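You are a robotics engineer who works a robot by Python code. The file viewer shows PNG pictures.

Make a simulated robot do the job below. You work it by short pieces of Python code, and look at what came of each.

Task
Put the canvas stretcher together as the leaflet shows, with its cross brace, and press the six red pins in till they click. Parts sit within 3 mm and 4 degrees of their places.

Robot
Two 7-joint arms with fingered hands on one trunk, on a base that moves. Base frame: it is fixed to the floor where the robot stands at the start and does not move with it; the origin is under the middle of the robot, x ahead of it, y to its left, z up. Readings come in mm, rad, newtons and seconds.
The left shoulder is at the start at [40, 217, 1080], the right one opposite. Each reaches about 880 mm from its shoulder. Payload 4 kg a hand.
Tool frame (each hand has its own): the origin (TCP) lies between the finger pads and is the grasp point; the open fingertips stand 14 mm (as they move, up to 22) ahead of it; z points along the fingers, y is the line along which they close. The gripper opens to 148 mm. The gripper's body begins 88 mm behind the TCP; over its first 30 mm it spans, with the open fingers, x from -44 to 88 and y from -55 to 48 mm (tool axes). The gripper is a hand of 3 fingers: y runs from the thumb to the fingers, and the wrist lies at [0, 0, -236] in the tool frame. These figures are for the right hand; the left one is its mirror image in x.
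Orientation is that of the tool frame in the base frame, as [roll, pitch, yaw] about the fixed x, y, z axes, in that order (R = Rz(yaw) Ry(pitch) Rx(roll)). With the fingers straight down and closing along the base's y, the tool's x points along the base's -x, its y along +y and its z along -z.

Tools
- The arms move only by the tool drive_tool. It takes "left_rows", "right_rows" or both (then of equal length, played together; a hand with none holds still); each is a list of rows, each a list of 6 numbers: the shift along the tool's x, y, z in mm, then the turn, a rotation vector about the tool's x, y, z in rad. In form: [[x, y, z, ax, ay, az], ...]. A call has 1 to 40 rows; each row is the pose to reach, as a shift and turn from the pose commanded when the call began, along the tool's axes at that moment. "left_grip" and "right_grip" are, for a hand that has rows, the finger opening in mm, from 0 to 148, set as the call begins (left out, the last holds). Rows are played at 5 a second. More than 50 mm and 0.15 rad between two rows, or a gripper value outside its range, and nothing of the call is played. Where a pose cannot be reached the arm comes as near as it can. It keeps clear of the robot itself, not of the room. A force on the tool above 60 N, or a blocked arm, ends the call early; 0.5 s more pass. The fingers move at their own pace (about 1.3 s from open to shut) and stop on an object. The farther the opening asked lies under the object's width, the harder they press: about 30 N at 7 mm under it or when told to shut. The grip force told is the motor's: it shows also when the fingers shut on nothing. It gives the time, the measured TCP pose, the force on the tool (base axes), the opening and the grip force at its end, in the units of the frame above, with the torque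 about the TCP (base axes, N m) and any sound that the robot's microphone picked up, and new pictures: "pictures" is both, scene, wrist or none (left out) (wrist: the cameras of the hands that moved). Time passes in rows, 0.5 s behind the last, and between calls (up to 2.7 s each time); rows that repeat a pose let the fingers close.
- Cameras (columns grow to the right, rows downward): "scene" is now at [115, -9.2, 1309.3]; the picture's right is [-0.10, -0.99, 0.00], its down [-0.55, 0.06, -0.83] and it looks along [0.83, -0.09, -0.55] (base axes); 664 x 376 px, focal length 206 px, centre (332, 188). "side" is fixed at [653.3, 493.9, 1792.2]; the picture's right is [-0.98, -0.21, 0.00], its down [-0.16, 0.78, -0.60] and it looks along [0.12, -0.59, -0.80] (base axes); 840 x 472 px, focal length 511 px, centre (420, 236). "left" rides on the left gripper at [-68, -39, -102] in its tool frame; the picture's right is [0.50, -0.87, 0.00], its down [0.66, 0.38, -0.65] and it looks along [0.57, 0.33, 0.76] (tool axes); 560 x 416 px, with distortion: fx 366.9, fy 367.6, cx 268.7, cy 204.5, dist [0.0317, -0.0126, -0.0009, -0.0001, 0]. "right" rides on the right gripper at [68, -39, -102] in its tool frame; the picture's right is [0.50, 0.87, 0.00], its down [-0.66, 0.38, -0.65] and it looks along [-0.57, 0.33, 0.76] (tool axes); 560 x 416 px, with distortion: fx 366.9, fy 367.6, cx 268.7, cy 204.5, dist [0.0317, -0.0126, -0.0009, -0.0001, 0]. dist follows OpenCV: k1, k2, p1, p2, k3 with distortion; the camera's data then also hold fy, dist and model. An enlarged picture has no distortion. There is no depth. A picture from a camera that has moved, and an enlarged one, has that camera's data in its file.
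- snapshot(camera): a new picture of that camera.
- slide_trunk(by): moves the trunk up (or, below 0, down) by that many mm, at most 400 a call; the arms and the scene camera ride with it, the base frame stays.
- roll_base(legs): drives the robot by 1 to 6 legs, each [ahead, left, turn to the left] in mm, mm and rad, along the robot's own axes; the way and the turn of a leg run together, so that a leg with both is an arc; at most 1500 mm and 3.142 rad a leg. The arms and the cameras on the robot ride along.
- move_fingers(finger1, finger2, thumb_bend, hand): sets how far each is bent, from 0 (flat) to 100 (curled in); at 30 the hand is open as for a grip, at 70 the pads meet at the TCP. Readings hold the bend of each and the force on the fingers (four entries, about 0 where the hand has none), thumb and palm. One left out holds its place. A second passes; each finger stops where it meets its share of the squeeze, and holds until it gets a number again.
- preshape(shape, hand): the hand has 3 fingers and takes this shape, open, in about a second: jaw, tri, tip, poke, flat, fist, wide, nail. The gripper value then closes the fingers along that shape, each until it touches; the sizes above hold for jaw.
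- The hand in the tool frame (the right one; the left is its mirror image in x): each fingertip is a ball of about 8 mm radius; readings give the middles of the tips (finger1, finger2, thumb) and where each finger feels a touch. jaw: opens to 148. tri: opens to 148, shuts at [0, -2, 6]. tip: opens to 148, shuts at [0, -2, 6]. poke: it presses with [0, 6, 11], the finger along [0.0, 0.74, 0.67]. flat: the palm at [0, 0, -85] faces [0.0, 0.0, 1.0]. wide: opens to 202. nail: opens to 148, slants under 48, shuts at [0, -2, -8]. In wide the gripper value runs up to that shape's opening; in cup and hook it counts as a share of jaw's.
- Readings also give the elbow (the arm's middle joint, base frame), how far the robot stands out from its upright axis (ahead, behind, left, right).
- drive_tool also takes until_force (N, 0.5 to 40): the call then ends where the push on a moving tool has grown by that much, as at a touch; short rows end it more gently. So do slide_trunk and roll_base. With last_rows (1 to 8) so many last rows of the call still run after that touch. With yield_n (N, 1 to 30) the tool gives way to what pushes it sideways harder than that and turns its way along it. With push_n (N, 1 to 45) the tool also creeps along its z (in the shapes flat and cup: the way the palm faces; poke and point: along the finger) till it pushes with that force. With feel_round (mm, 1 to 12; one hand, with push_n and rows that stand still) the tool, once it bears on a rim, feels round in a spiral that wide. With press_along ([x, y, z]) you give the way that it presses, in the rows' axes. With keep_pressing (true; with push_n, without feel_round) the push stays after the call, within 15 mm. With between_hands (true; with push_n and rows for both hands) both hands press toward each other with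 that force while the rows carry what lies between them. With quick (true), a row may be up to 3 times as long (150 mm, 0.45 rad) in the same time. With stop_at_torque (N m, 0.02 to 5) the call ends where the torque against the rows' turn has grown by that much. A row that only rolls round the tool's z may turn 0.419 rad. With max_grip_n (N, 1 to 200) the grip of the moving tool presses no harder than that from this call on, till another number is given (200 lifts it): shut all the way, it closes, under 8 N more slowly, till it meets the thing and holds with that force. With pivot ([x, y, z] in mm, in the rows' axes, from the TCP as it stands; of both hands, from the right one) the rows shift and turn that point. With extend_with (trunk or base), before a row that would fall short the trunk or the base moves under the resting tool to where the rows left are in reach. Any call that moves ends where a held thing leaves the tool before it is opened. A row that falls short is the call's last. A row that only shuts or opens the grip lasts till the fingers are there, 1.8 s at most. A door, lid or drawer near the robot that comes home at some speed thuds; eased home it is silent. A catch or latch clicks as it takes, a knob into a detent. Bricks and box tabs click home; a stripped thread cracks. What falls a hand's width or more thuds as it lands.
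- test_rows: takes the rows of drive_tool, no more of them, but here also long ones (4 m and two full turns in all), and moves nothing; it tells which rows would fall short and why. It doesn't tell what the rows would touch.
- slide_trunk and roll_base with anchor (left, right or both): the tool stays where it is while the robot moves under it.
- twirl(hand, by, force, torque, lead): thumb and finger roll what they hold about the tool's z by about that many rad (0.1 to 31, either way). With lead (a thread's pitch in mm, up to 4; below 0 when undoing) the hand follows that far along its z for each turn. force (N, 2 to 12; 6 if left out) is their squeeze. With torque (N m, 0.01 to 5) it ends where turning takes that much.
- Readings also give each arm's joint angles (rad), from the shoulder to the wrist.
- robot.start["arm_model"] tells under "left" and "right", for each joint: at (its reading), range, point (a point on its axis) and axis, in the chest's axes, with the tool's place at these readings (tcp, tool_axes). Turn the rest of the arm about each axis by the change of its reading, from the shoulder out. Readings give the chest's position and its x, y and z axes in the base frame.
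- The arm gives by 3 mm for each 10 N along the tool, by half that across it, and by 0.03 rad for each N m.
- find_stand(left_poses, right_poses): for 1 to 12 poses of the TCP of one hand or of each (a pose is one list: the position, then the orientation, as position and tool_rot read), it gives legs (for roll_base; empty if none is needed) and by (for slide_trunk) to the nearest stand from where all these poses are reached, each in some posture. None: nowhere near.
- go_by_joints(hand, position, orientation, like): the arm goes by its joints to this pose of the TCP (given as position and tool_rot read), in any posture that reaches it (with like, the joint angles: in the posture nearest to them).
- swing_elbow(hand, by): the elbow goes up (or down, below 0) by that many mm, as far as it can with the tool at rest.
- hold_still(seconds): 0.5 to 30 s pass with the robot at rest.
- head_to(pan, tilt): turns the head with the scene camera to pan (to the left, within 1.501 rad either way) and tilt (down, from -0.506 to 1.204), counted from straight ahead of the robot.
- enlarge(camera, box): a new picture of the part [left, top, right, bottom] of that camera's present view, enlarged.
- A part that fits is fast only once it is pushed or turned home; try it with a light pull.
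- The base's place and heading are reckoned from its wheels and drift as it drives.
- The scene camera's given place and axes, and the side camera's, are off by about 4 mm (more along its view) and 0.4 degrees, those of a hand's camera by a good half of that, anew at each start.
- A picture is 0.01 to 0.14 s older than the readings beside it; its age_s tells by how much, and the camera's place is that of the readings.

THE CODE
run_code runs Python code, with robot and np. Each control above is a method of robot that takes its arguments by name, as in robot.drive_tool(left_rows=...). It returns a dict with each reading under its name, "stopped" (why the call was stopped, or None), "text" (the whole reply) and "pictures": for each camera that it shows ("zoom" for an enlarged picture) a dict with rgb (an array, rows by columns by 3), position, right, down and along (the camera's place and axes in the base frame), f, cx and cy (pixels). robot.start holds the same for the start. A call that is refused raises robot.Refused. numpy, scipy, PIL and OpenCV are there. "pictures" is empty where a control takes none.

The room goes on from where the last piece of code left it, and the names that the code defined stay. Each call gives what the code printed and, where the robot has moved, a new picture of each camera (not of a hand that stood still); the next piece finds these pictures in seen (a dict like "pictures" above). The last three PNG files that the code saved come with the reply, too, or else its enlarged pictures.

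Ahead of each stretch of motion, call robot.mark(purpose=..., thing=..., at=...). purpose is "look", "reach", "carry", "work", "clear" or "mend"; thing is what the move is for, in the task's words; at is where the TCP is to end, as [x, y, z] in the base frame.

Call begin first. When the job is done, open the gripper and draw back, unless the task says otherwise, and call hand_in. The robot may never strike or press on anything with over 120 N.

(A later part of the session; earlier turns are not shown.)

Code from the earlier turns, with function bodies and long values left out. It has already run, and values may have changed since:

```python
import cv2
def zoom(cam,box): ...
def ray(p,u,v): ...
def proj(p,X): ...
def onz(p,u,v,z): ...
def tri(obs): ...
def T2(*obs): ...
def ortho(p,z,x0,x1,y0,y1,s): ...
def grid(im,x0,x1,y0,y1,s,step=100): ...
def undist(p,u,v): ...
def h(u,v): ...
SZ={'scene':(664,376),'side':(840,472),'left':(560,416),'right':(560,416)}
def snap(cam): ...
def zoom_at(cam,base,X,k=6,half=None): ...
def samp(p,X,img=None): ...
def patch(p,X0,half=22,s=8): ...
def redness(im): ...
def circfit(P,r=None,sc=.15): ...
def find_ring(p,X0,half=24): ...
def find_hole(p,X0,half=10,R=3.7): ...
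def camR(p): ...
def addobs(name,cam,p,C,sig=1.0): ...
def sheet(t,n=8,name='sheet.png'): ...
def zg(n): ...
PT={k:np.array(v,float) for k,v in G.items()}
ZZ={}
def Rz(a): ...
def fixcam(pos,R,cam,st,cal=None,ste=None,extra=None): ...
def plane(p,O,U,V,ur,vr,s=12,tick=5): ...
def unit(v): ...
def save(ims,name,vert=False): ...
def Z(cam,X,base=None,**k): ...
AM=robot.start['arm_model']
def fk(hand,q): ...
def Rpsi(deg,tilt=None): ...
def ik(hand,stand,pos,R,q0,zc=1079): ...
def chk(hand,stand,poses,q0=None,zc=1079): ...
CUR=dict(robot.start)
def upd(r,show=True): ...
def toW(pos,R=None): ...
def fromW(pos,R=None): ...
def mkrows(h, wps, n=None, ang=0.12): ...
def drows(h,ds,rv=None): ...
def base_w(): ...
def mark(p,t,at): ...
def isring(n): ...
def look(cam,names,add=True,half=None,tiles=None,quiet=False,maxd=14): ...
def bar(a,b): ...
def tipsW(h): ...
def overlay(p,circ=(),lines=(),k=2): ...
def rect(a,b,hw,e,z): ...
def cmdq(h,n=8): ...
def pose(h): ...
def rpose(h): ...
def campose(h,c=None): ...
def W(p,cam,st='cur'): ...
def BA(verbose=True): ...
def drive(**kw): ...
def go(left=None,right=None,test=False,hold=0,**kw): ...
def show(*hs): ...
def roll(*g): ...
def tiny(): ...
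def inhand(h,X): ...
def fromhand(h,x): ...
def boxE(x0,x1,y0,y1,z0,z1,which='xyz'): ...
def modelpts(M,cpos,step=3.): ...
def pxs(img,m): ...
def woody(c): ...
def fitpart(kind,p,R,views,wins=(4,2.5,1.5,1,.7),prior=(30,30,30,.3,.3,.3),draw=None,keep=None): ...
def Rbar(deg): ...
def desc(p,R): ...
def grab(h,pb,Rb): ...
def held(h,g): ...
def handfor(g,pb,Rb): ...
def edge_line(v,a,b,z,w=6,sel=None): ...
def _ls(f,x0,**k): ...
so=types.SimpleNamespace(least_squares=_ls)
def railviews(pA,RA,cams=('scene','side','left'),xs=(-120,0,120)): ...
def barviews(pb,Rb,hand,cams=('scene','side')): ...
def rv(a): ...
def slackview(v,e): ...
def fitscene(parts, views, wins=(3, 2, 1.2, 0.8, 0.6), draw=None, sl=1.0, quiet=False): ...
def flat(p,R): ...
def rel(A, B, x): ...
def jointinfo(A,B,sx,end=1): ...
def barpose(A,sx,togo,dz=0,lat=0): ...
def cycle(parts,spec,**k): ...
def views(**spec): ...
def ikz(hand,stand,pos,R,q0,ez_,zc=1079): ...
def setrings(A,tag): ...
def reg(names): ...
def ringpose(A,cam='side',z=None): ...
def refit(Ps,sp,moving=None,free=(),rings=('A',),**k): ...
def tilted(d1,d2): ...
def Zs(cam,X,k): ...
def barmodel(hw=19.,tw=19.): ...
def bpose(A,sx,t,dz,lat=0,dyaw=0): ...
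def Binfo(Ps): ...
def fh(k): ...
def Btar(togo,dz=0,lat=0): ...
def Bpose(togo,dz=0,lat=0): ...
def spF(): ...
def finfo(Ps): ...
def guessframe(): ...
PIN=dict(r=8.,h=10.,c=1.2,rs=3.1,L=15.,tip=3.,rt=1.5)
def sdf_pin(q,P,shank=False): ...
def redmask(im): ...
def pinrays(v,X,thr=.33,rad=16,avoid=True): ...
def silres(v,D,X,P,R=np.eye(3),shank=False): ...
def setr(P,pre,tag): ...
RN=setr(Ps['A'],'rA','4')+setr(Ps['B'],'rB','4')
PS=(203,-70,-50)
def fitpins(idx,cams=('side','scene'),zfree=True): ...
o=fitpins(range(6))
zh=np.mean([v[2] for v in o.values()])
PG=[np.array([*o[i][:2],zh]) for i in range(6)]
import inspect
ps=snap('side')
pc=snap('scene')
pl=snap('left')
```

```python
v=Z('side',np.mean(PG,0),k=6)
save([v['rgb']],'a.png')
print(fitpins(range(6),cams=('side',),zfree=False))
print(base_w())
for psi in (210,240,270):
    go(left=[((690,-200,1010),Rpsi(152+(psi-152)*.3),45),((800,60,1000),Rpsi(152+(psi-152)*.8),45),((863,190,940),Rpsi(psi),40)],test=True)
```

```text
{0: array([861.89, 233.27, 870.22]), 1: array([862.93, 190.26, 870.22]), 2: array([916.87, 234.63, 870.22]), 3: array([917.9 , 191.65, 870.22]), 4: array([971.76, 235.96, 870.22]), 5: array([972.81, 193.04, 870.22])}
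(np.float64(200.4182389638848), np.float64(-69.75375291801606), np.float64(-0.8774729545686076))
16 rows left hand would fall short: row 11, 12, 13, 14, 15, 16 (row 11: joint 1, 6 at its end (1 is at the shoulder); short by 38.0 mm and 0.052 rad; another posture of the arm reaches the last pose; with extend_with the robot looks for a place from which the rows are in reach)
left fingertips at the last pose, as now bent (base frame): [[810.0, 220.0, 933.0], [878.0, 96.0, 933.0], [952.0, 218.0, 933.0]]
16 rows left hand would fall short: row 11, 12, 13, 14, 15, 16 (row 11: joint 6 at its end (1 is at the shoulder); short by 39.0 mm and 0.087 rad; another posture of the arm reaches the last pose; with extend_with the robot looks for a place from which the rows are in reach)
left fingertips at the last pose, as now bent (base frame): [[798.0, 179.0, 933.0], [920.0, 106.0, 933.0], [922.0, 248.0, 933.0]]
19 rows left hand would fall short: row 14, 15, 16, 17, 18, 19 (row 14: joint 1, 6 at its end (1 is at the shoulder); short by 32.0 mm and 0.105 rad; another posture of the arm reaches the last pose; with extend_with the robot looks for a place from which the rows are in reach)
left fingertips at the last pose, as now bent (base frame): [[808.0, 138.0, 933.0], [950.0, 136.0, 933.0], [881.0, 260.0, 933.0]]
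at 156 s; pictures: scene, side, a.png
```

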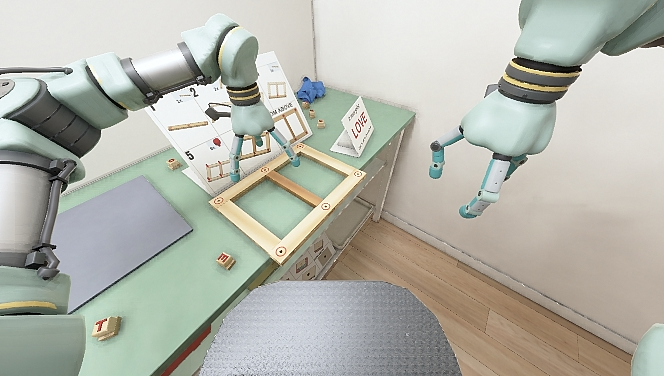

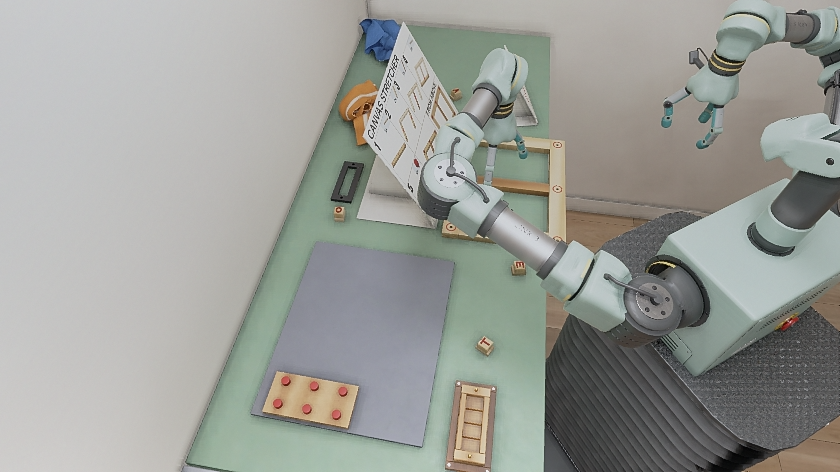

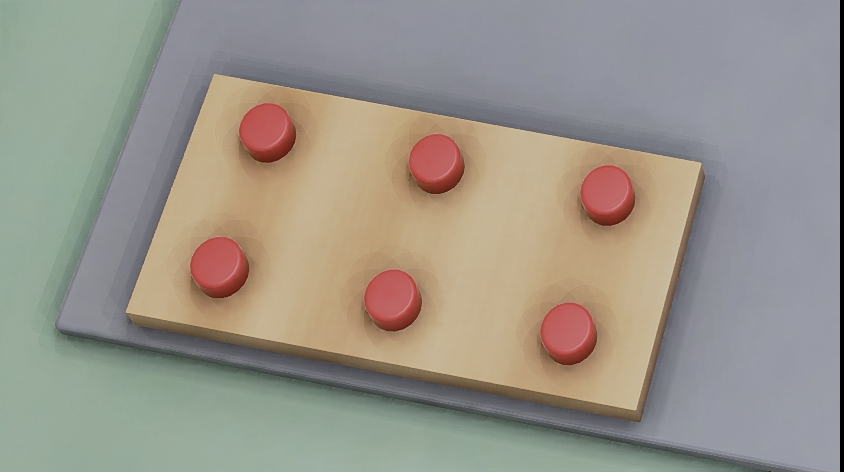

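```python
print(np.array(AM['left']['range']))
print({k:v for k,v in AM['left'].items() if k!='range'})
st=(200.4,-69.75,-50.27)
print(CUR['chest position'] if 'chest position' in CUR else [k for k in CUR])
q0=np.array(CUR['left_joint angles'])
for psi in (180,210,240,270):
    chk('left',st,[((670,-363,965),152),((690,-200,1000),152+(psi-152)*.3),((740,-70,1000),152+(psi-152)*.55),((800,60,980),152+(psi-152)*.8),((863,190,940),psi),((863,190,886),psi),((972,236,886),psi)],q0)
```

```text
[[-1.15  2.97]
 [-0.4   2.57]
 [-2.57  2.57]
 [ 0.03  2.51]
 [-2.86  2.86]
 [-2.86  2.86]
 [-3.    3.  ]]
{'at': [2.22634, 0.57718, -1.83486, 1.35542, -1.87029, 2.24572, -1.61391], 'point': [[35.4, 146.3, 1.0], [35.4, 216.5, 1.0], [107.9, 276.2, 57.3], [294.5, 391.4, 192.1], [372.8, 352.8, 226.4], [505.9, 225.5, 268.6], [506.3, 225.5, 213.6]], 'axis': [[0.0, -1.0, -0.0001], [-0.613, -0.0001, 0.7901], [-0.662, -0.5457, -0.5138], [0.4792, 0.2189, -0.85], [-0.7044, 0.6737, -0.2237], [-0.0414, 0.8651, 0.4999], [-0.0075, 0.0, 1.0]], 'slides': [False, False, False, False, False, False, False], 'tcp': [507.7, 225.5, 32.9], 'tool_axes': [[-1.0, -0.0003, -0.0075], [-0.0003, 1.0, 0.0], [0.0075, 0.0, -1.0]]}
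[218.1, -70.8, 1077.1]
left (200.4, -69.75, -50.27) (670, -363, 965) 152 err 0.0 1.90 0.57 -1.72 1.57 -1.93 1.96 0.73 elbow [ 721.11  -89.01 1181.89]
left (200.4, -69.75, -50.27) (690, -200, 1000) 160.4 err 0.0 2.12 0.99 -1.78 1.97 -1.90 2.08 0.81 elbow [ 739.7    71.5  1192.69]
left (200.4, -69.75, -50.27) (740, -70, 1000) 167.4 err 0.0 2.31 1.35 -1.89 2.04 -2.13 2.37 0.49 elbow [ 717.25  193.9  1146.95]
left (200.4, -69.75, -50.27) (800, 60, 980) 174.4 err 0.0 0.65 1.84 -0.43 1.90 -2.03 2.14 0.24 elbow [ 646.78  287.82 1164.07]
left (200.4, -69.75, -50.27) (863, 190, 940) 180 err 0.0 0.71 1.99 -0.86 1.56 -1.81 1.79 -0.01 elbow [ 611.2   310.07 1190.69]
left (200.4, -69.75, -50.27) (863, 190, 886) 180 err 0.0 0.71 1.97 -1.00 1.59 -1.74 1.58 0.09 elbow [ 617.19  309.46 1179.64]
left (200.4, -69.75, -50.27) (972, 236, 886) 180 err 0.0 -0.20 1.82 -0.29 0.83 -1.55 1.67 -0.43 elbow [ 694.67  230.97 1155.26]
left (200.4, -69.75, -50.27) (670, -363, 965) 152 err 0.0 1.90 0.57 -1.72 1.57 -1.93 1.96 0.73 elbow [ 721.11  -89.01 1181.89]
left (200.4, -69.75, -50.27) (690, -200, 1000) 169.4 err 0.0 2.11 0.99 -1.78 1.97 -1.91 2.08 0.96 elbow [ 739.84   71.41 1192.27]
left (200.4, -69.75, -50.27) (740, -70, 1000) 183.9 err 0.0 2.30 1.35 -1.88 2.04 -2.13 2.37 0.77 elbow [ 717.3   193.85 1146.81]
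left (200.4, -69.75, -50.27) (800, 60, 980) 198.4 err 0.0 0.66 1.84 -0.43 1.90 -2.04 2.15 0.66 elbow [ 647.15  287.81 1162.98]
left (200.4, -69.75, -50.27) (863, 190, 940) 210 err 0.0 0.72 1.99 -0.86 1.56 -1.82 1.79 0.51 elbow [ 611.3   310.37 1189.74]
left (200.4, -69.75, -50.27) (863, 190, 886) 210 err 0.0 0.72 1.97 -1.01 1.59 -1.74 1.59 0.61 elbow [ 617.19  309.68 1179.07]
left (200.4, -69.75, -50.27) (972, 236, 886) 210 err 0.0 -0.20 1.82 -0.29 0.83 -1.56 1.67 0.09 elbow [ 694.68  231.01 1155.13]
left (200.4, -69.75, -50.27) (670, -363, 965) 152 err 0.0 1.90 0.57 -1.72 1.57 -1.93 1.96 0.73 elbow [ 721.11  -89.01 1181.89]
left (200.4, -69.75, -50.27) (690, -200, 1000) 178.4 err 0.0 2.11 0.99 -1.77 1.97 -1.91 2.09 1.12 elbow [ 739.99   71.32 1191.84]
left (200.4, -69.75, -50.27) (740, -70, 1000) 200.4 err 0.0 2.30 1.35 -1.88 2.04 -2.13 2.37 1.06 elbow [ 717.35  193.81 1146.66]
left (200.4, -69.75, -50.27) (800, 60, 980) 222.4 err 0.0 0.66 1.83 -0.43 1.90 -2.04 2.16 1.08 elbow [ 647.52  287.8  1161.88]
left (200.4, -69.75, -50.27) (863, 190, 940) 240 err 0.0 0.72 1.99 -0.86 1.56 -1.82 1.80 1.04 elbow [ 611.41  310.68 1188.75]
left (200.4, -69.75, -50.27) (863, 190, 886) 240 err 0.0 0.72 1.97 -1.01 1.59 -1.75 1.59 1.13 elbow [ 617.17  309.91 1178.47]
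left (200.4, -69.75, -50.27) (972, 236, 886) 240 err 0.0 -0.20 1.82 -0.29 0.83 -1.56 1.67 0.62 elbow [ 694.67  231.07 1154.98]
left (200.4, -69.75, -50.27) (670, -363, 965) 152 err 0.0 1.90 0.57 -1.72 1.57 -1.93 1.96 0.73 elbow [ 721.11  -89.01 1181.89]
left (200.4, -69.75, -50.27) (690, -200, 1000) 187.4 err 0.0 2.11 0.99 -1.77 1.97 -1.91 2.09 1.27 elbow [ 740.14   71.22 1191.41]
left (200.4, -69.75, -50.27) (740, -70, 1000) 216.9 err 0.0 2.30 1.35 -1.88 2.04 -2.13 2.37 1.35 elbow [ 717.41  193.77 1146.5 ]
left (200.4, -69.75, -50.27) (800, 60, 980) 246.4 err 0.0 0.67 1.83 -0.44 1.90 -2.05 2.16 1.49 elbow [ 647.97  287.78 1160.52]
left (200.4, -69.75, -50.27) (863, 190, 940) 270 err 0.0 0.73 1.99 -0.86 1.56 -1.83 1.81 1.56 elbow [ 611.54  311.11 1187.4 ]
left (200.4, -69.75, -50.27) (863, 190, 886) 270 err 0.0 0.73 1.96 -1.01 1.59 -1.75 1.60 1.66 elbow [ 617.12  310.38 1177.27]
left (200.4, -69.75, -50.27) (972, 236, 886) 270 err 0.0 -0.20 1.82 -0.29 0.83 -1.56 1.68 1.14 elbow [ 694.64  231.24 1154.69]
at 156 s; pictures: none, as the robot has not moved
```

```python
def tst(h,wps,n=None):
    rows=mkrows(h,wps,n); t=robot.test_rows(**{h+'_rows':rows.tolist()}); return len(rows),t
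n,t=tst('left',[((690,-200,1010),Rpsi(170),45)]); print(t)
for z in (940,965,1000,1050,1100):
  for xm,ym in ((740,-70),(800,-90),(860,-90),(680,-20)):
    n,t=tst('left',[((690,-220,max(z-10,965)),Rpsi(165),45),((xm,ym,z),Rpsi(185),45),((xm+60,ym+140,z),Rpsi(200),45),((863,190,940),Rpsi(210),40)])
    print(z,xm,ym,n,t['text'].split('\n')[0][:150])
```

```text
{'stopped': None, 'text': 'every row is in reach\nleft fingertips at the last pose, as now bent (base frame): [[673.0, -131.0, 1004.0], [646.0, -271.0, 1004.0], [780.0, -225.0, 1004.0]]', 'every row is in reach': '', 'left fingertips at the last pose, as now bent (base frame)': [[673.0, -131.0, 1004.0], [646.0, -271.0, 1004.0], [780.0, -225.0, 1004.0]], 'pictures': {}}
940 740 -70 15 every row is in reach
940 800 -90 16 every row is in reach
940 860 -90 18 every row is in reach
940 680 -20 17 every row is in reach
965 740 -70 15 every row is in reach
965 800 -90 16 every row is in reach
965 860 -90 18 every row is in reach
965 680 -20 17 every row is in reach
1000 740 -70 16 left hand would fall short: row 10, 11, 12, 13, 14, 15, 16 (row 10: joint 6 at its end (1 is at the shoulder); short by 4.0 mm and 0.0 rad; another po
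1000 800 -90 16 left hand would fall short: row 12, 13, 14, 15, 16 (row 12: joint 6 at its end (1 is at the shoulder); short by 13.0 mm and 0.017 rad; another posture
1000 860 -90 18 left hand would fall short: row 16, 17, 18 (row 16: joint 1, 5 at its end (1 is at the shoulder); short by 42.0 mm and 0.035 rad; another posture of t
1000 680 -20 17 every row is in reach
1050 740 -70 17 left hand would fall short: row 11, 12, 13, 14, 15, 16, 17 (row 11: joint 1, 6 at its end (1 is at the shoulder); short by 41.0 mm and 0.07 rad; anoth
1050 800 -90 18 left hand would fall short: row 13, 14, 15, 16, 17, 18 (row 13: joint 1, 6 at its end (1 is at the shoulder); short by 11.0 mm and 0.017 rad; another 
1050 860 -90 19 left hand would fall short: row 16, 17, 18, 19 (row 16: joint 1, 5, 6 at its end (1 is at the shoulder); short by 15.0 mm and 0.017 rad; another postu
1050 680 -20 18 left hand would fall short: row 10, 11, 12, 13, 14, 15, 16, 17, 18 (row 10: joint 1, 6 at its end (1 is at the shoulder); short by 15.0 mm and 0.017 r
1100 740 -70 19 left hand would fall short: row 11, 12, 13, 14, 15, 16, 17, 18, 19 (row 11: joint 1, 6 at its end (1 is at the shoulder); short by 17.0 mm and 0.035 r
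1100 800 -90 20 left hand would fall short: row 14, 15, 16, 17, 18, 19, 20 (row 14: joint 1, 6 at its end (1 is at the shoulder); short by 25.0 mm and 0.035 rad; anot
1100 860 -90 21 left hand would fall short: row 17, 18, 19, 20, 21 (row 17: joint 1, 3 at its end (1 is at the shoulder); short by 8.0 mm and 0.0 rad; another posture
1100 680 -20 20 left hand would fall short: row 11, 12, 13, 14, 15, 16, 17, 18, 19, 20 (row 11: joint 1, 6 at its end (1 is at the shoulder); short by 34.0 mm and 0.0
at 156 s; pictures: scene, side
```

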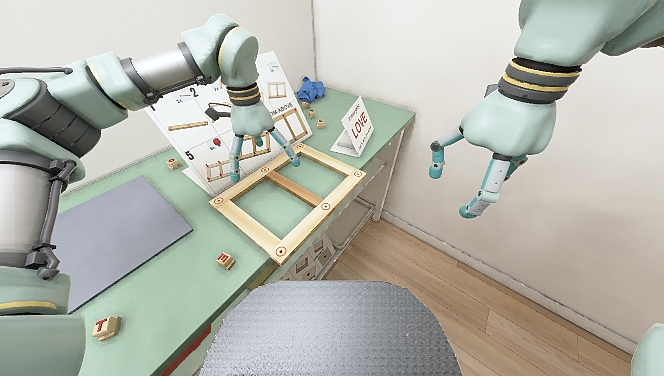

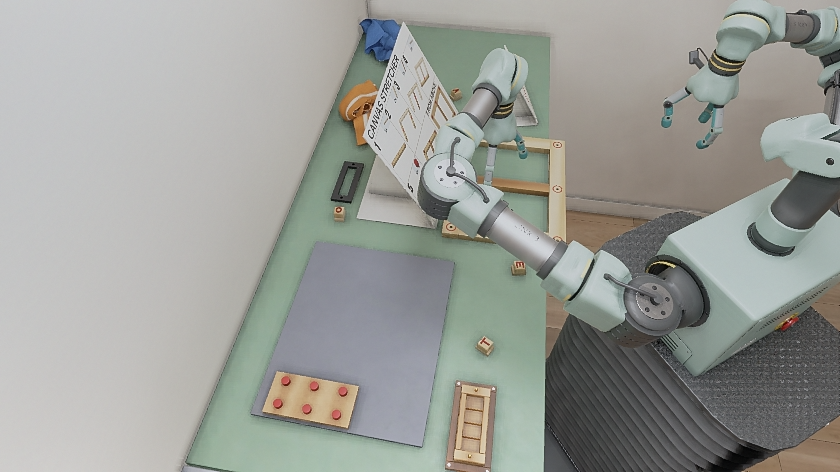

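```python
i=1
tgt=PG[i]+[0,0,42]
mark('reach','red pin',PG[i]+[0,0,16])
r=go(left=[((690,-220,962),Rpsi(177),45),((750,-70,955),Rpsi(202),45),((812,75,945),Rpsi(227),45),(tgt+[-4,-10,8],Rpsi(239),36),(tgt,Rpsi(240),12)],left_grip=30)
show('left')
```

```text
t 160.9 stopped None ["left joints allow a turn about the tool's z of: [4.014, -2.443]"]
left [862.95 190.32 912.22] psi 240.00 tilt [0. 0.] | read-cmd [-0.69  0.1   0.08] [-0.61  6.13  0.13] F [-0.6, -0.2, 0.4] T [-0.01, -0.02, 0.04] gap 31.1 0.0 
   tips [[-20.7, 11.9, 4.2], [19.4, 11.3, 6.9], [0.4, -23.0, 6.0]] ff [0.0, 0.1, 0.0, 0.0, 0.0, 0.0] q [1.604, 1.855, -1.36, 1.599, -2.402, 2.286, 0.84]
at 161 s; pictures: scene, left, side
```

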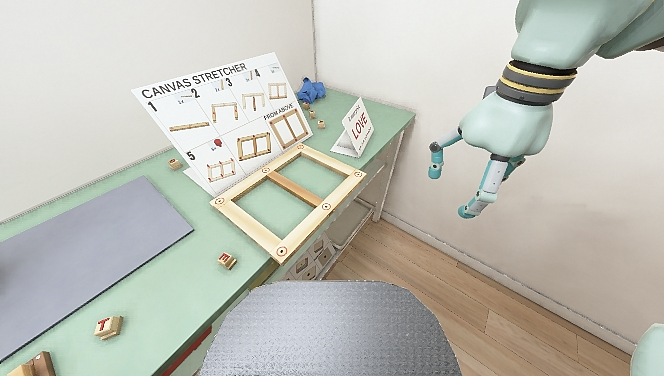

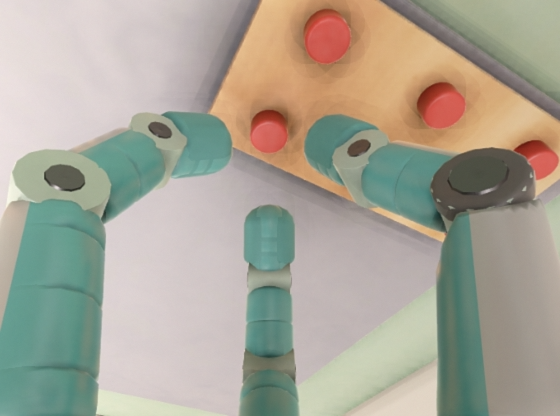

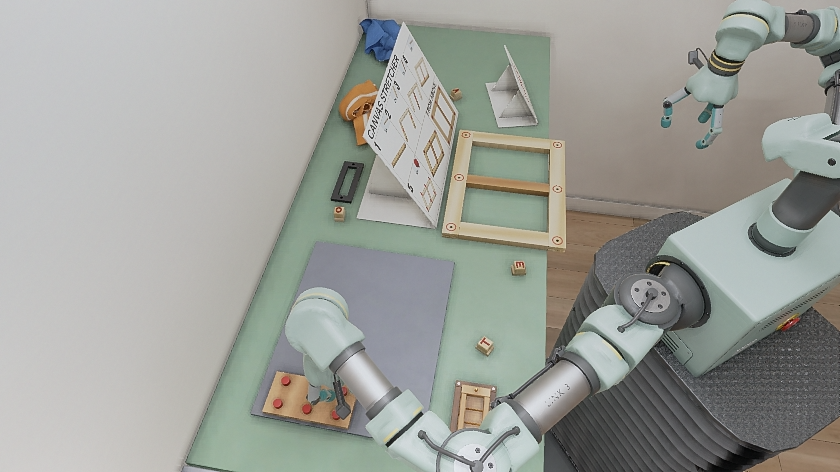

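```python
def pinfit_hand(idx,h='left',draw=True):
    b=snap(h); V=[];D=[];I=[]
    for i in idx:
        u=proj(W(b,h),PG[i]+[0,0,5])
        if not(25<u[0]<535 and 20<u[1]<396): continue
        v=Z(h,PG[i]+[0,0,5],b,k=5); d=pinrays(v,PG[i]+[0,0,5],rad=12)
        if len(d)>30: V.append(v);D.append(d);I.append(i)
    out={}
    for v,d,i in zip(V,D,I):
        s=so.least_squares(lambda x:silres(v,d,PG[i]+x,PIN),np.zeros(3)+1e-3,loss='soft_l1',f_scale=.1,diff_step=1e-2)
        s2=so.least_squares(lambda x:silres(v,d,PG[i]+[*x,0],PIN),np.zeros(2)+1e-3,loss='soft_l1',f_scale=.1,diff_step=1e-2)
        print(i,len(d),'free',s.x,'rms %.3f'%np.sqrt((s.fun**2).mean()),'zfix',s2.x,'rms %.3f'%np.sqrt((s2.fun**2).mean())); out[i]=PG[i]+[*s2.x,0]
    s=so.least_squares(lambda x:np.concatenate([silres(v,d,PG[i]+x,PIN) for v,d,i in zip(V,D,I)]),np.zeros(3)+1e-3,loss='soft_l1',f_scale=.1,diff_step=1e-2)
    print('joint',s.x,np.sqrt((s.fun**2).mean()))
    if draw: save([v['rgb'] for v in V[:3]],'a.png')
    return s.x,out
dx,o=pinfit_hand(range(6))
print(tipsW('left'))
```

```text
0 121 free [-1.25  0.28  1.89] rms 0.046 zfix [-0.73 -0.05] rms 0.119
1 129 free [-2.66  3.96  7.3 ] rms 0.339 zfix [-0.7  -0.04] rms 0.594
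2 130 free [-1.79  0.22  2.07] rms 0.068 zfix [-0.35 -0.12] rms 0.146
4 121 free [-0.11  0.09  0.33] rms 1.635 zfix [0.24 0.07] rms 1.632
joint [-0.99  0.16  1.01] 0.8718521240151945
[[839.07 190.36 908.02]
 [874.1  170.83 905.32]
 [874.8  210.04 906.22]]
at 161 s; pictures: a.png
```

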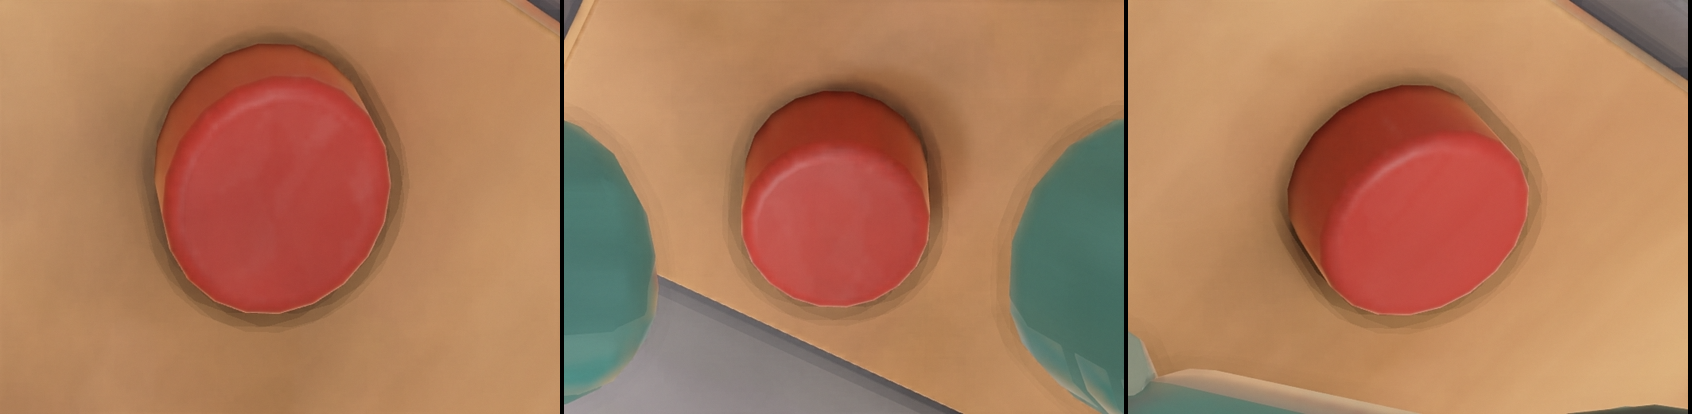

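```python
def pinobs(h,Xs,thr=.46,k=5,avoid=True,rad=12):
    b=snap(h); out={}
    for i,X in Xs.items():
        u=proj(W(b,h),X+[0,0,5])
        if not(30<u[0]<SZ[h][0]-30 and 22<u[1]<SZ[h][1]-22): continue
        v=Z(h,X+[0,0,5],b,k=k); d=pinrays(v,X+[0,0,5],thr=thr,rad=rad,avoid=avoid)
        if len(d)>30: out[i]=(v,d)
    return out
O=pinobs('left',{i:PG[i] for i in range(3)})
def f(x):
    P=dict(PIN,r=x[3],h=x[4],c=x[5])
    return np.concatenate([silres(v,d,PG[i]+x[:3],P) for i,(v,d) in O.items()])
s=so.least_squares(f,[.01,.01,.01,8,10,1.3],loss='soft_l1',f_scale=.1,diff_step=1e-3); print(s.x,np.sqrt((s.fun**2).mean()))
P2=dict(PIN,r=s.x[3],h=s.x[4],c=s.x[5])
for i,(v,d) in O.items():
    s1=so.least_squares(lambda x:silres(v,d,PG[i]+x,P2),np.zeros(3)+1e-2,loss='soft_l1',f_scale=.1,diff_step=1e-2); print(i,s1.x,np.sqrt((s1.fun**2).mean()))
tiny()
```

```text
[-0.93  0.08  0.38  7.73 10.09  0.71] 0.14737456674778654
0 [-1.01  0.11  0.6 ] 0.207561557973063
1 [-0.96  0.13  0.32] 0.06903296154306895
2 [-0.72 -0.02  0.18] 0.12312375602280498
at 161 s; pictures: t.png
```

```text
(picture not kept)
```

```python
p,R=pose('left'); xy=PG[1][:2]+[-.9,.1]
zs=[908,903,898,894,891,889,887.5,886.5,885.5,884.7,884,883.3]
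ds=[[*((xy-p[:2])*min(1,(k+1)/3)),z-p[2]] for k,z in enumerate(zs)]
r=drive(left_rows=drows('left',ds),until_force=2)
show('left')
```

```text
t 163.8 stopped stopped in row 12 (left hand): the force on the tool changed by as much as was asked; the commanded pose now lies on the row's line, as far along as the tool got ["left joints allow a turn about the tool's z of: [4.014, -2.443]", "stopped in row 12 (left hand): the force on the tool changed by as much as was asked; the commanded pose now lies on the row's line, as far along as the tool got"]
left [861.68 190.37 885.13] psi 240.08 tilt [-1.93 -0.7 ] | read-cmd [ 0.18  0.24 -0.33] [0.07 4.19 0.69] F [0.0, -0.3, -0.3] T [-0.02, 0.04, -0.03] gap 31.4 0.0 
   tips [[-20.7, 11.9, 4.2], [20.9, 12.3, 4.8], [0.4, -23.0, 6.0]] ff [0.0, 0.0, 0.0, 0.0, 0.2, 0.0] q [1.646, 1.869, -1.473, 1.616, -2.337, 2.162, 0.918]
at 164 s; pictures: scene, left, side
```

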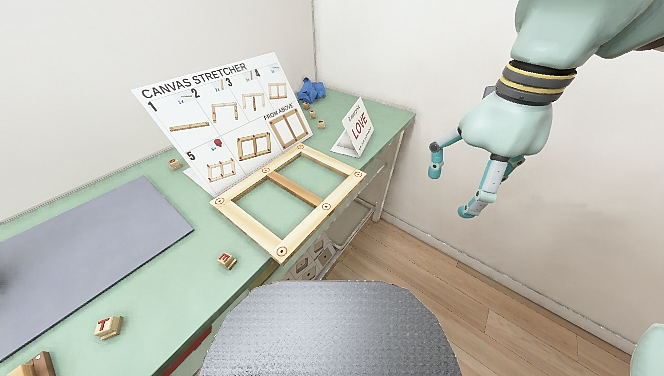

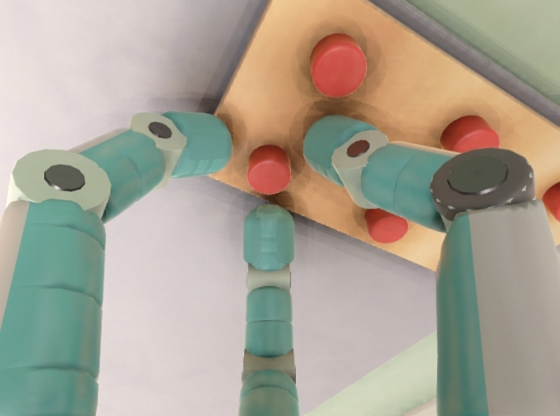

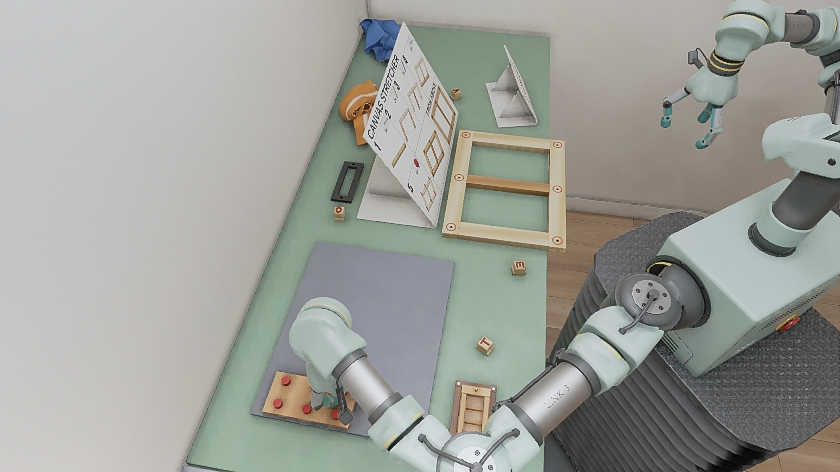

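```python
r=drive(left_rows=[[0,0,0,0,0,0]],left_grip=0,max_grip_n=7)
show('left'); print(r['text'])
v=Z('left',PG[1]+[0,0,5],k=3); v2=Z('side',PG[1]+[0,0,5],k=6); save([v['rgb'],v2['rgb']],'a.png')
```

```text
t 165.4 stopped None ["left joints allow a turn about the tool's z of: [4.014, -2.443]"]
left [861.68 190.37 885.13] psi 240.08 tilt [-1.93 -0.7 ] | read-cmd [-0.02  0.44 -0.33] [0.07 4.19 0.69] F [0.5, -0.9, 0.2] T [0.02, 0.01, 0.04] gap 13.1 7.2 
   tips [[-12.0, 7.1, 5.4], [12.1, 6.6, 5.4], [0.1, -13.0, 5.7]] ff [5.4, 6.0, 0.1, 0.1, 5.7, 0.1] q [1.646, 1.869, -1.475, 1.616, -2.335, 2.162, 0.918]
clock: 165.4
left_position: [879.1, 178.7, 884.8]
left_tool_rot: [3.138, 0.005, -0.541]
left_ft_force: [0.5, -0.9, 0.2]
left_mean force: [0.14, 0.14, 0.22]
left_ft_torque: [0.02, 0.01, 0.04]
left_finger_gap: 13.1
left_finger_force: 7.2
left_shape: tri
left_bend: [67.0, 67.0, 67.0]
left_finger forces: [5.4, 6.0, 0.1, 0.1, 5.7, 0.1]
left_fingertips: [[-12.0, 7.1, 5.4], [12.1, 6.6, 5.4], [0.1, -13.0, 5.7]]
left_touch: [[-6.0, 4.7, 5.2], [6.6, 3.2, 5.9], [1.0, -7.1, 5.1]]
left_joint angles: [1.646, 1.869, -1.475, 1.616, -2.335, 2.162, 0.918]
left_elbow: [641.1, 322.2, 1074.2]
right_position: [259.7, -473.7, 1049.0]
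right_tool_rot: [3.137, -0.006, -1.737]
right_ft_force: [0.3, 0.7, 0.3]
right_mean force: [-0.22, -0.05, -0.05]
right_ft_torque: [0.0, 0.0, 0.01]
right_finger_gap: 79.6
right_finger_force: 0.1
right_shape: jaw
right_bend: [48.0, 49.0, 48.0]
right_finger forces: [0.0, 0.0, 0.0, 0.0, 0.0, 0.0]
right_fingertips: [[41.5, 24.0, 5.7], [-40.7, 24.5, 4.6], [0.1, -47.3, 5.9]]
right_joint angles: [2.124, 0.869, -1.51, 2.152, -1.784, 2.206, -0.164]
right_elbow: [5.4, -566.7, 1218.4]
left joints allow a turn about the tool's z of: [4.014, -2.443]
trunk travel left (down, up): [-249.0, 256.0]
robot x, y, heading: [212.9, -68.9, -0.897]
stands out: [451.0, 276.0, 733.0, 540.0]
chest position: [217.9, -68.5, 1079.2]
chest axes: [[0.622, -0.783, -0.0024], [0.783, 0.622, -0.0014], [0.0026, -0.0011, 1.0]]
head pan, tilt: [0.002, 0.798]
at 165 s; pictures: scene, left, side, a.png
```

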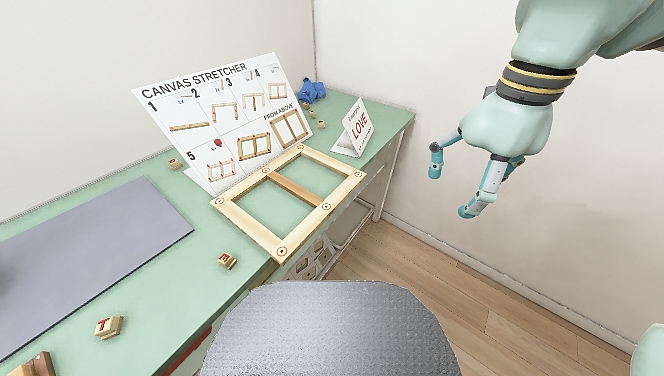

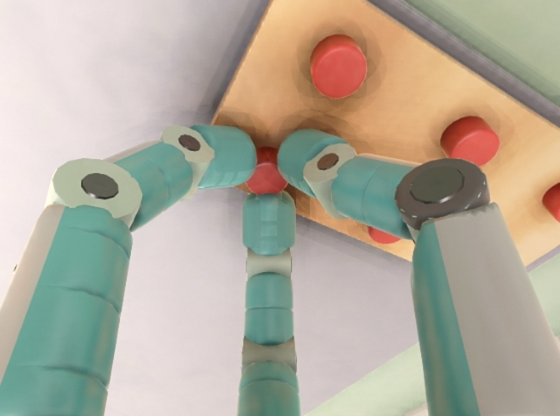

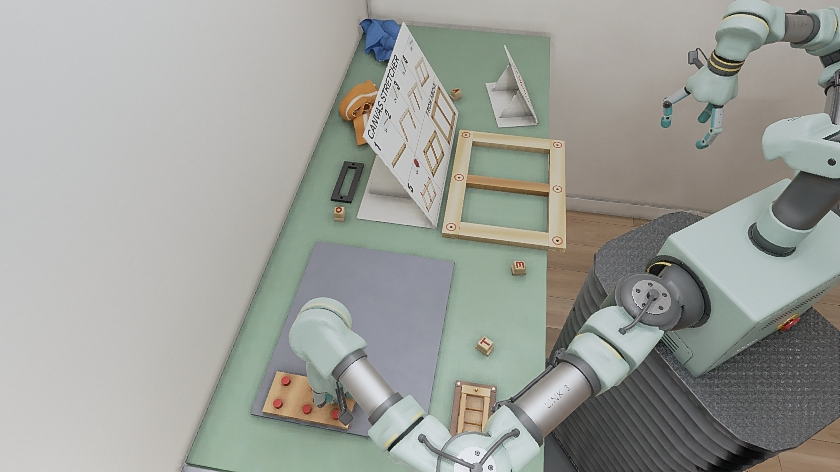

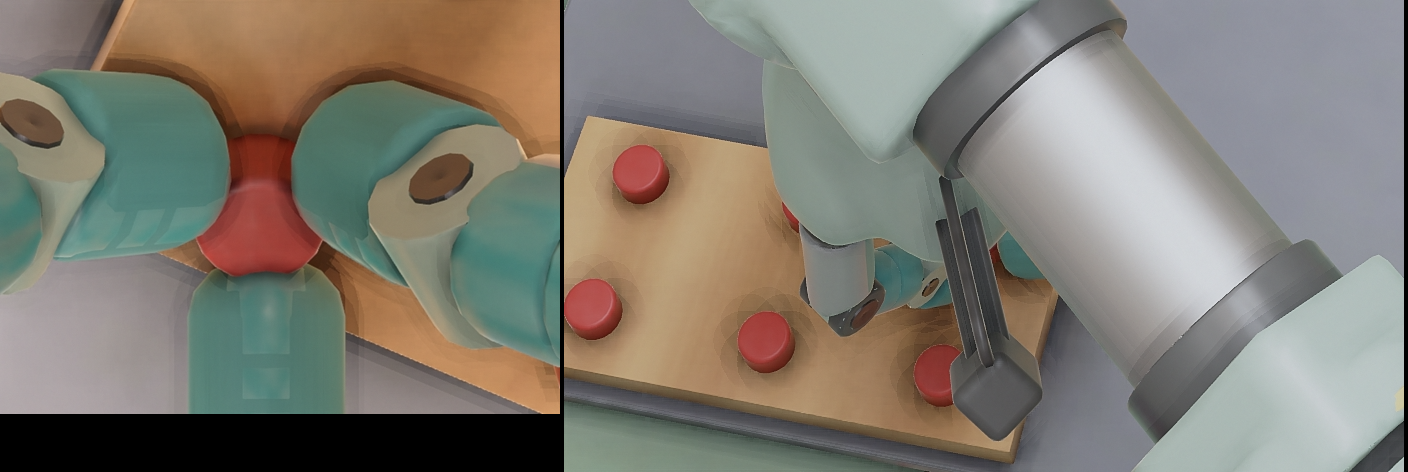

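```python
mark('carry','red pin',PT['rA_l4']+[0,0,16])
r=drive(left_rows=drows('left',[[0,0,z] for z in (2,6,12,19,27,34,38)]))
show('left'); print(CUR['left_touch'])
X=fromhand('left',[0,0,15])
v=Z('left',X,k=4); v2=Z('side',X,k=6); save([v['rgb'],v2['rgb']],'a.png')
```

```text
t 167.2 stopped None ["left joints allow a turn about the tool's z of: [4.014, -2.443]"]
left [861.68 190.37 923.13] psi 240.08 tilt [-1.93 -0.7 ] | read-cmd [-1.13  0.82  1.47] [-2.16  4.32  0.7 ] F [-0.2, -0.6, 0.2] T [0.01, -0.03, 0.02] gap 13.1 6.9 
   tips [[-12.0, 7.1, 5.4], [12.1, 6.6, 5.4], [0.1, -13.0, 5.7]] ff [5.4, 6.1, 0.0, 0.0, 5.7, 0.0] q [1.546, 1.855, -1.288, 1.593, -2.402, 2.311, 0.822]
[[-7.1, 5.4, 4.9], [6.6, 4.1, 5.1], [1.1, -6.6, 5.0]]
at 167 s; pictures: scene, left, side, a.png
```

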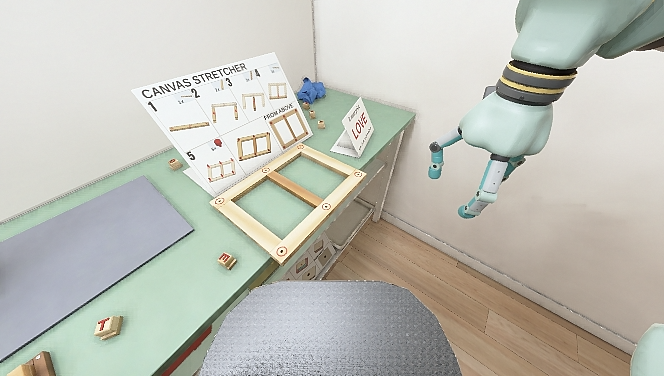

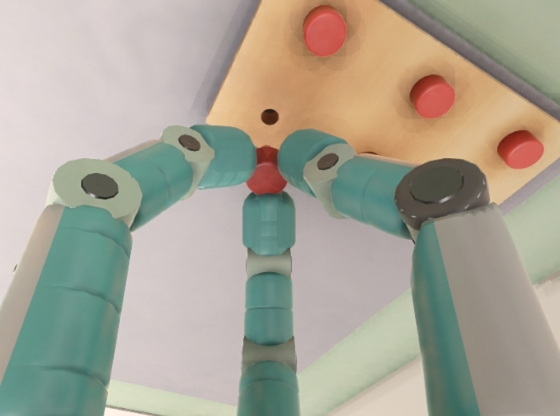

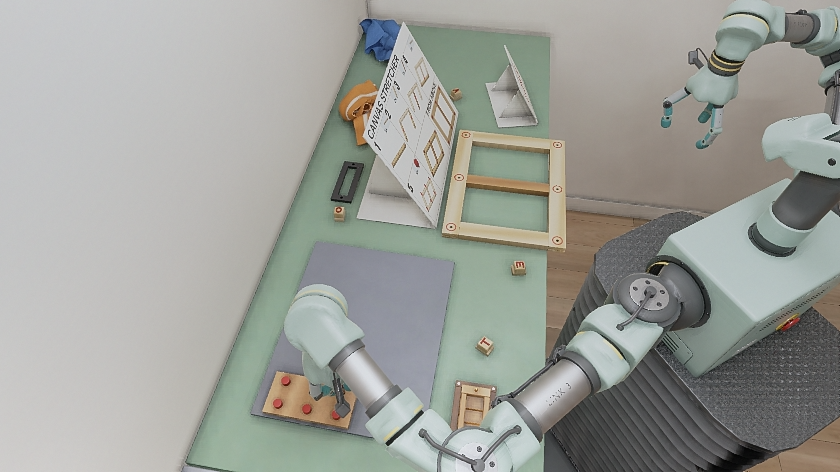

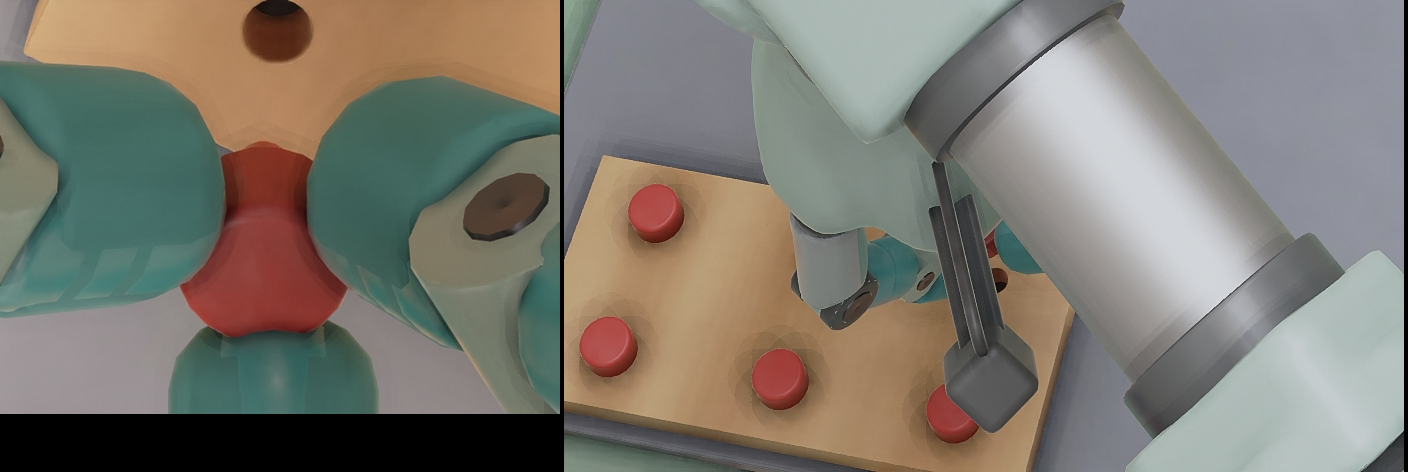

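```python
vh1=v
print('holder hole',find_hole(Z('left',PG[1],k=5),PG[1]+[-.9,.1,0],R=3.6))
H=PT['rA_l4']; print(H)
r=go(left=[((820,70,938),Rpsi(240),42),((752,-100,935),Rpsi(240),45),(H+[0,14,46],Rpsi(240),40),(H+[0,0,38],Rpsi(240),12)])
show('left'); print(CUR['left_touch'],CUR['left_elbow'])
X=fromhand('left',[0,0,20])
v=Z('left',X,k=4); v2=Z('side',X,k=6); v3=Z('scene',X,k=6); save([v['rgb'],v3['rgb']],'a.png'); save([v2['rgb']],'b.png')
```

```text
holder hole (array([861.81, 189.32, 870.22]), np.float64(4.083352941800713), np.float64(0.03786705200015561), 72)
[ 735.03 -234.39  868.93]
t 171.3 stopped None ["left joints allow a turn about the tool's z of: [5.236, -1.396]"]
left [ 735.03 -234.39  906.93] psi 240.00 tilt [-0.  0.] | read-cmd [ 0.53 -1.75  0.57] [-1.11  5.26  0.13] F [-0.1, -0.1, 0.3] T [0.0, -0.01, -0.01] gap 14.3 6.8 
   tips [[-12.0, 7.1, 5.4], [12.1, 6.6, 5.4], [0.5, -11.8, 4.8]] ff [5.2, 6.4, 0.0, 0.0, 6.1, 0.1] q [1.536, 0.96, -1.306, 1.857, -2.337, 2.26, 2.016]
[[-6.8, 4.4, 4.8], [7.2, 3.4, 5.1], [0.5, -7.0, 5.0]] [778.7, 27.2, 1081.0]
at 171 s; pictures: scene, left, side, a.png, b.png
```

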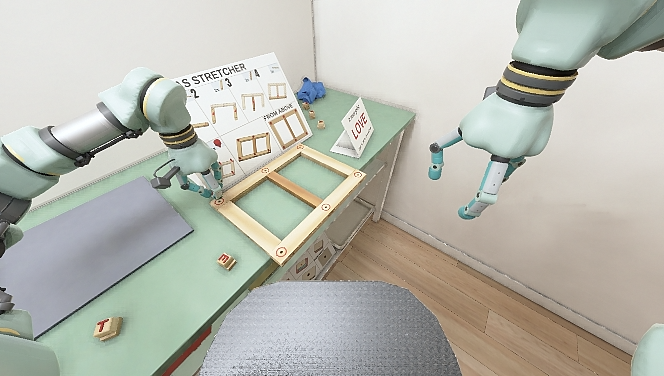

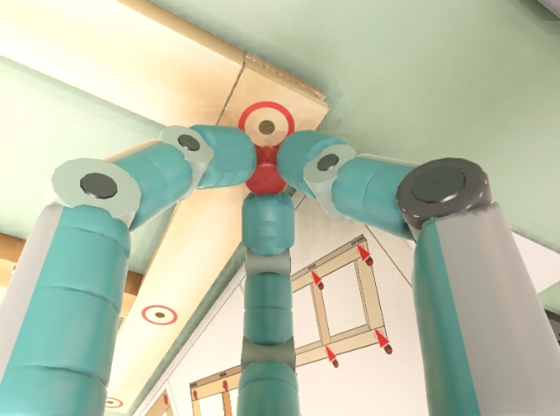

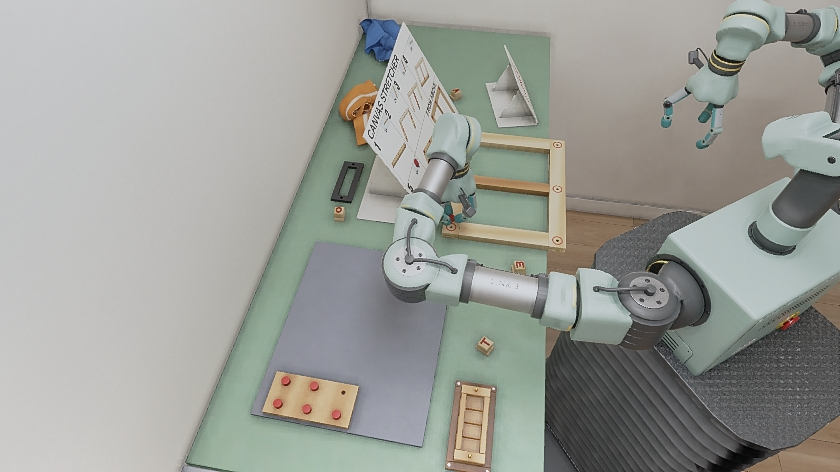

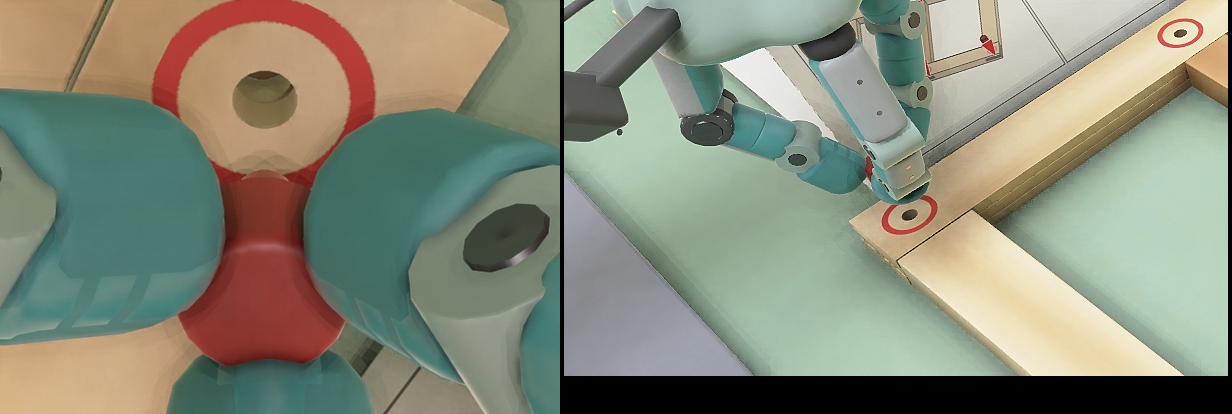

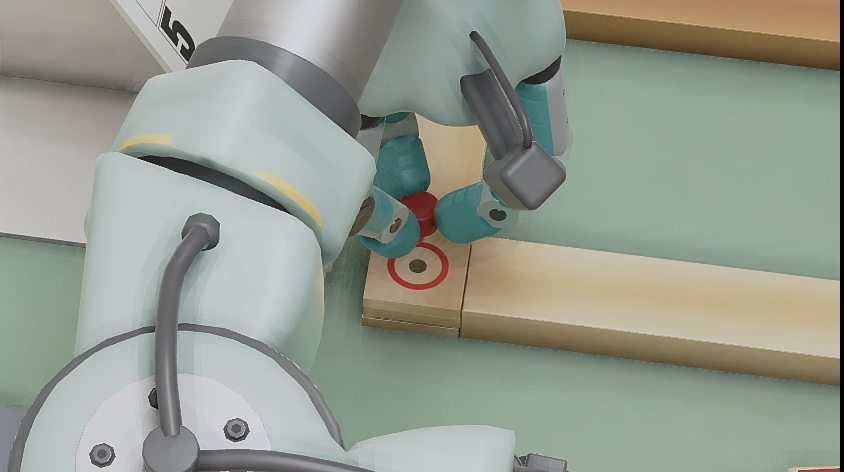

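```python
def pin_overlay(v,X,R,P=PIN,k=2,L=12):
    im=cv2.resize(v['rgb'],None,fx=k,fy=k,interpolation=cv2.INTER_CUBIC); t=np.linspace(0,2*np.pi,90)
    for r_,z_,c in ((8,0,(0,255,0)),(8,8.7,(0,255,255)),(6.7,10,(255,255,0)),(3,-L+2.5,(0,0,255)),(1.5,-L,(0,0,255))):
        Q=X+np.stack([r_*np.cos(t),r_*np.sin(t),0*t+z_],1)@R.T
        for u in proj(v,Q)*k: cv2.circle(im,(int(u[0]),int(u[1])),1,c,-1)
    return im
b=snap('left'); vr=Z('left',H,b,k=5)
for dz in (0,1,2):
    print(dz,find_ring(vr,H+[0,0,dz]),find_hole(vr,H+[0,0,dz],half=4,R=3.5))
X=fromhand('left',[0,0,14.7]); vp=Z('left',X+[0,0,3],b,k=6)
save([pin_overlay(vp,X,np.eye(3))],'a.png')
v2=Z('side',X,k=6); print('side ring',find_ring(v2,H),H)
im=pin_overlay(v2,X,np.eye(3),k=4); u=proj(v2,X)*4; save([im[int(u[1])-250:int(u[1])+350,int(u[0])-300:int(u[0])+300]],'b.png')
```

```text
0 (array([ 732.67, -233.83,  868.93]), np.float64(10.658475064768668), np.float64(0.013976624675883897), 62) (array([ 732.68, -233.61,  868.93]), np.float64(3.4882029822356047), np.float64(0.012768574248123832), 72)
1 (array([ 732.4 , -233.34,  869.93]), np.float64(10.58157044894262), np.float64(0.013446608271704186), 62) (array([ 732.41, -233.13,  869.93]), np.float64(3.4605503594566818), np.float64(0.0024974948720890566), 72)
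2 (array([ 732.14, -232.86,  870.93]), np.float64(10.50465932368346), np.float64(0.015146459786505417), 62) (array([ 732.15, -232.64,  870.93]), np.float64(3.43754070624836), np.float64(0.019305984755741745), 72)
side ring (array([ 735.01, -234.33,  868.93]), np.float64(10.649007468797624), np.float64(0.014989071559648792), 92) [ 735.03 -234.39  868.93]
at 171 s; pictures: a.png, b.png
```

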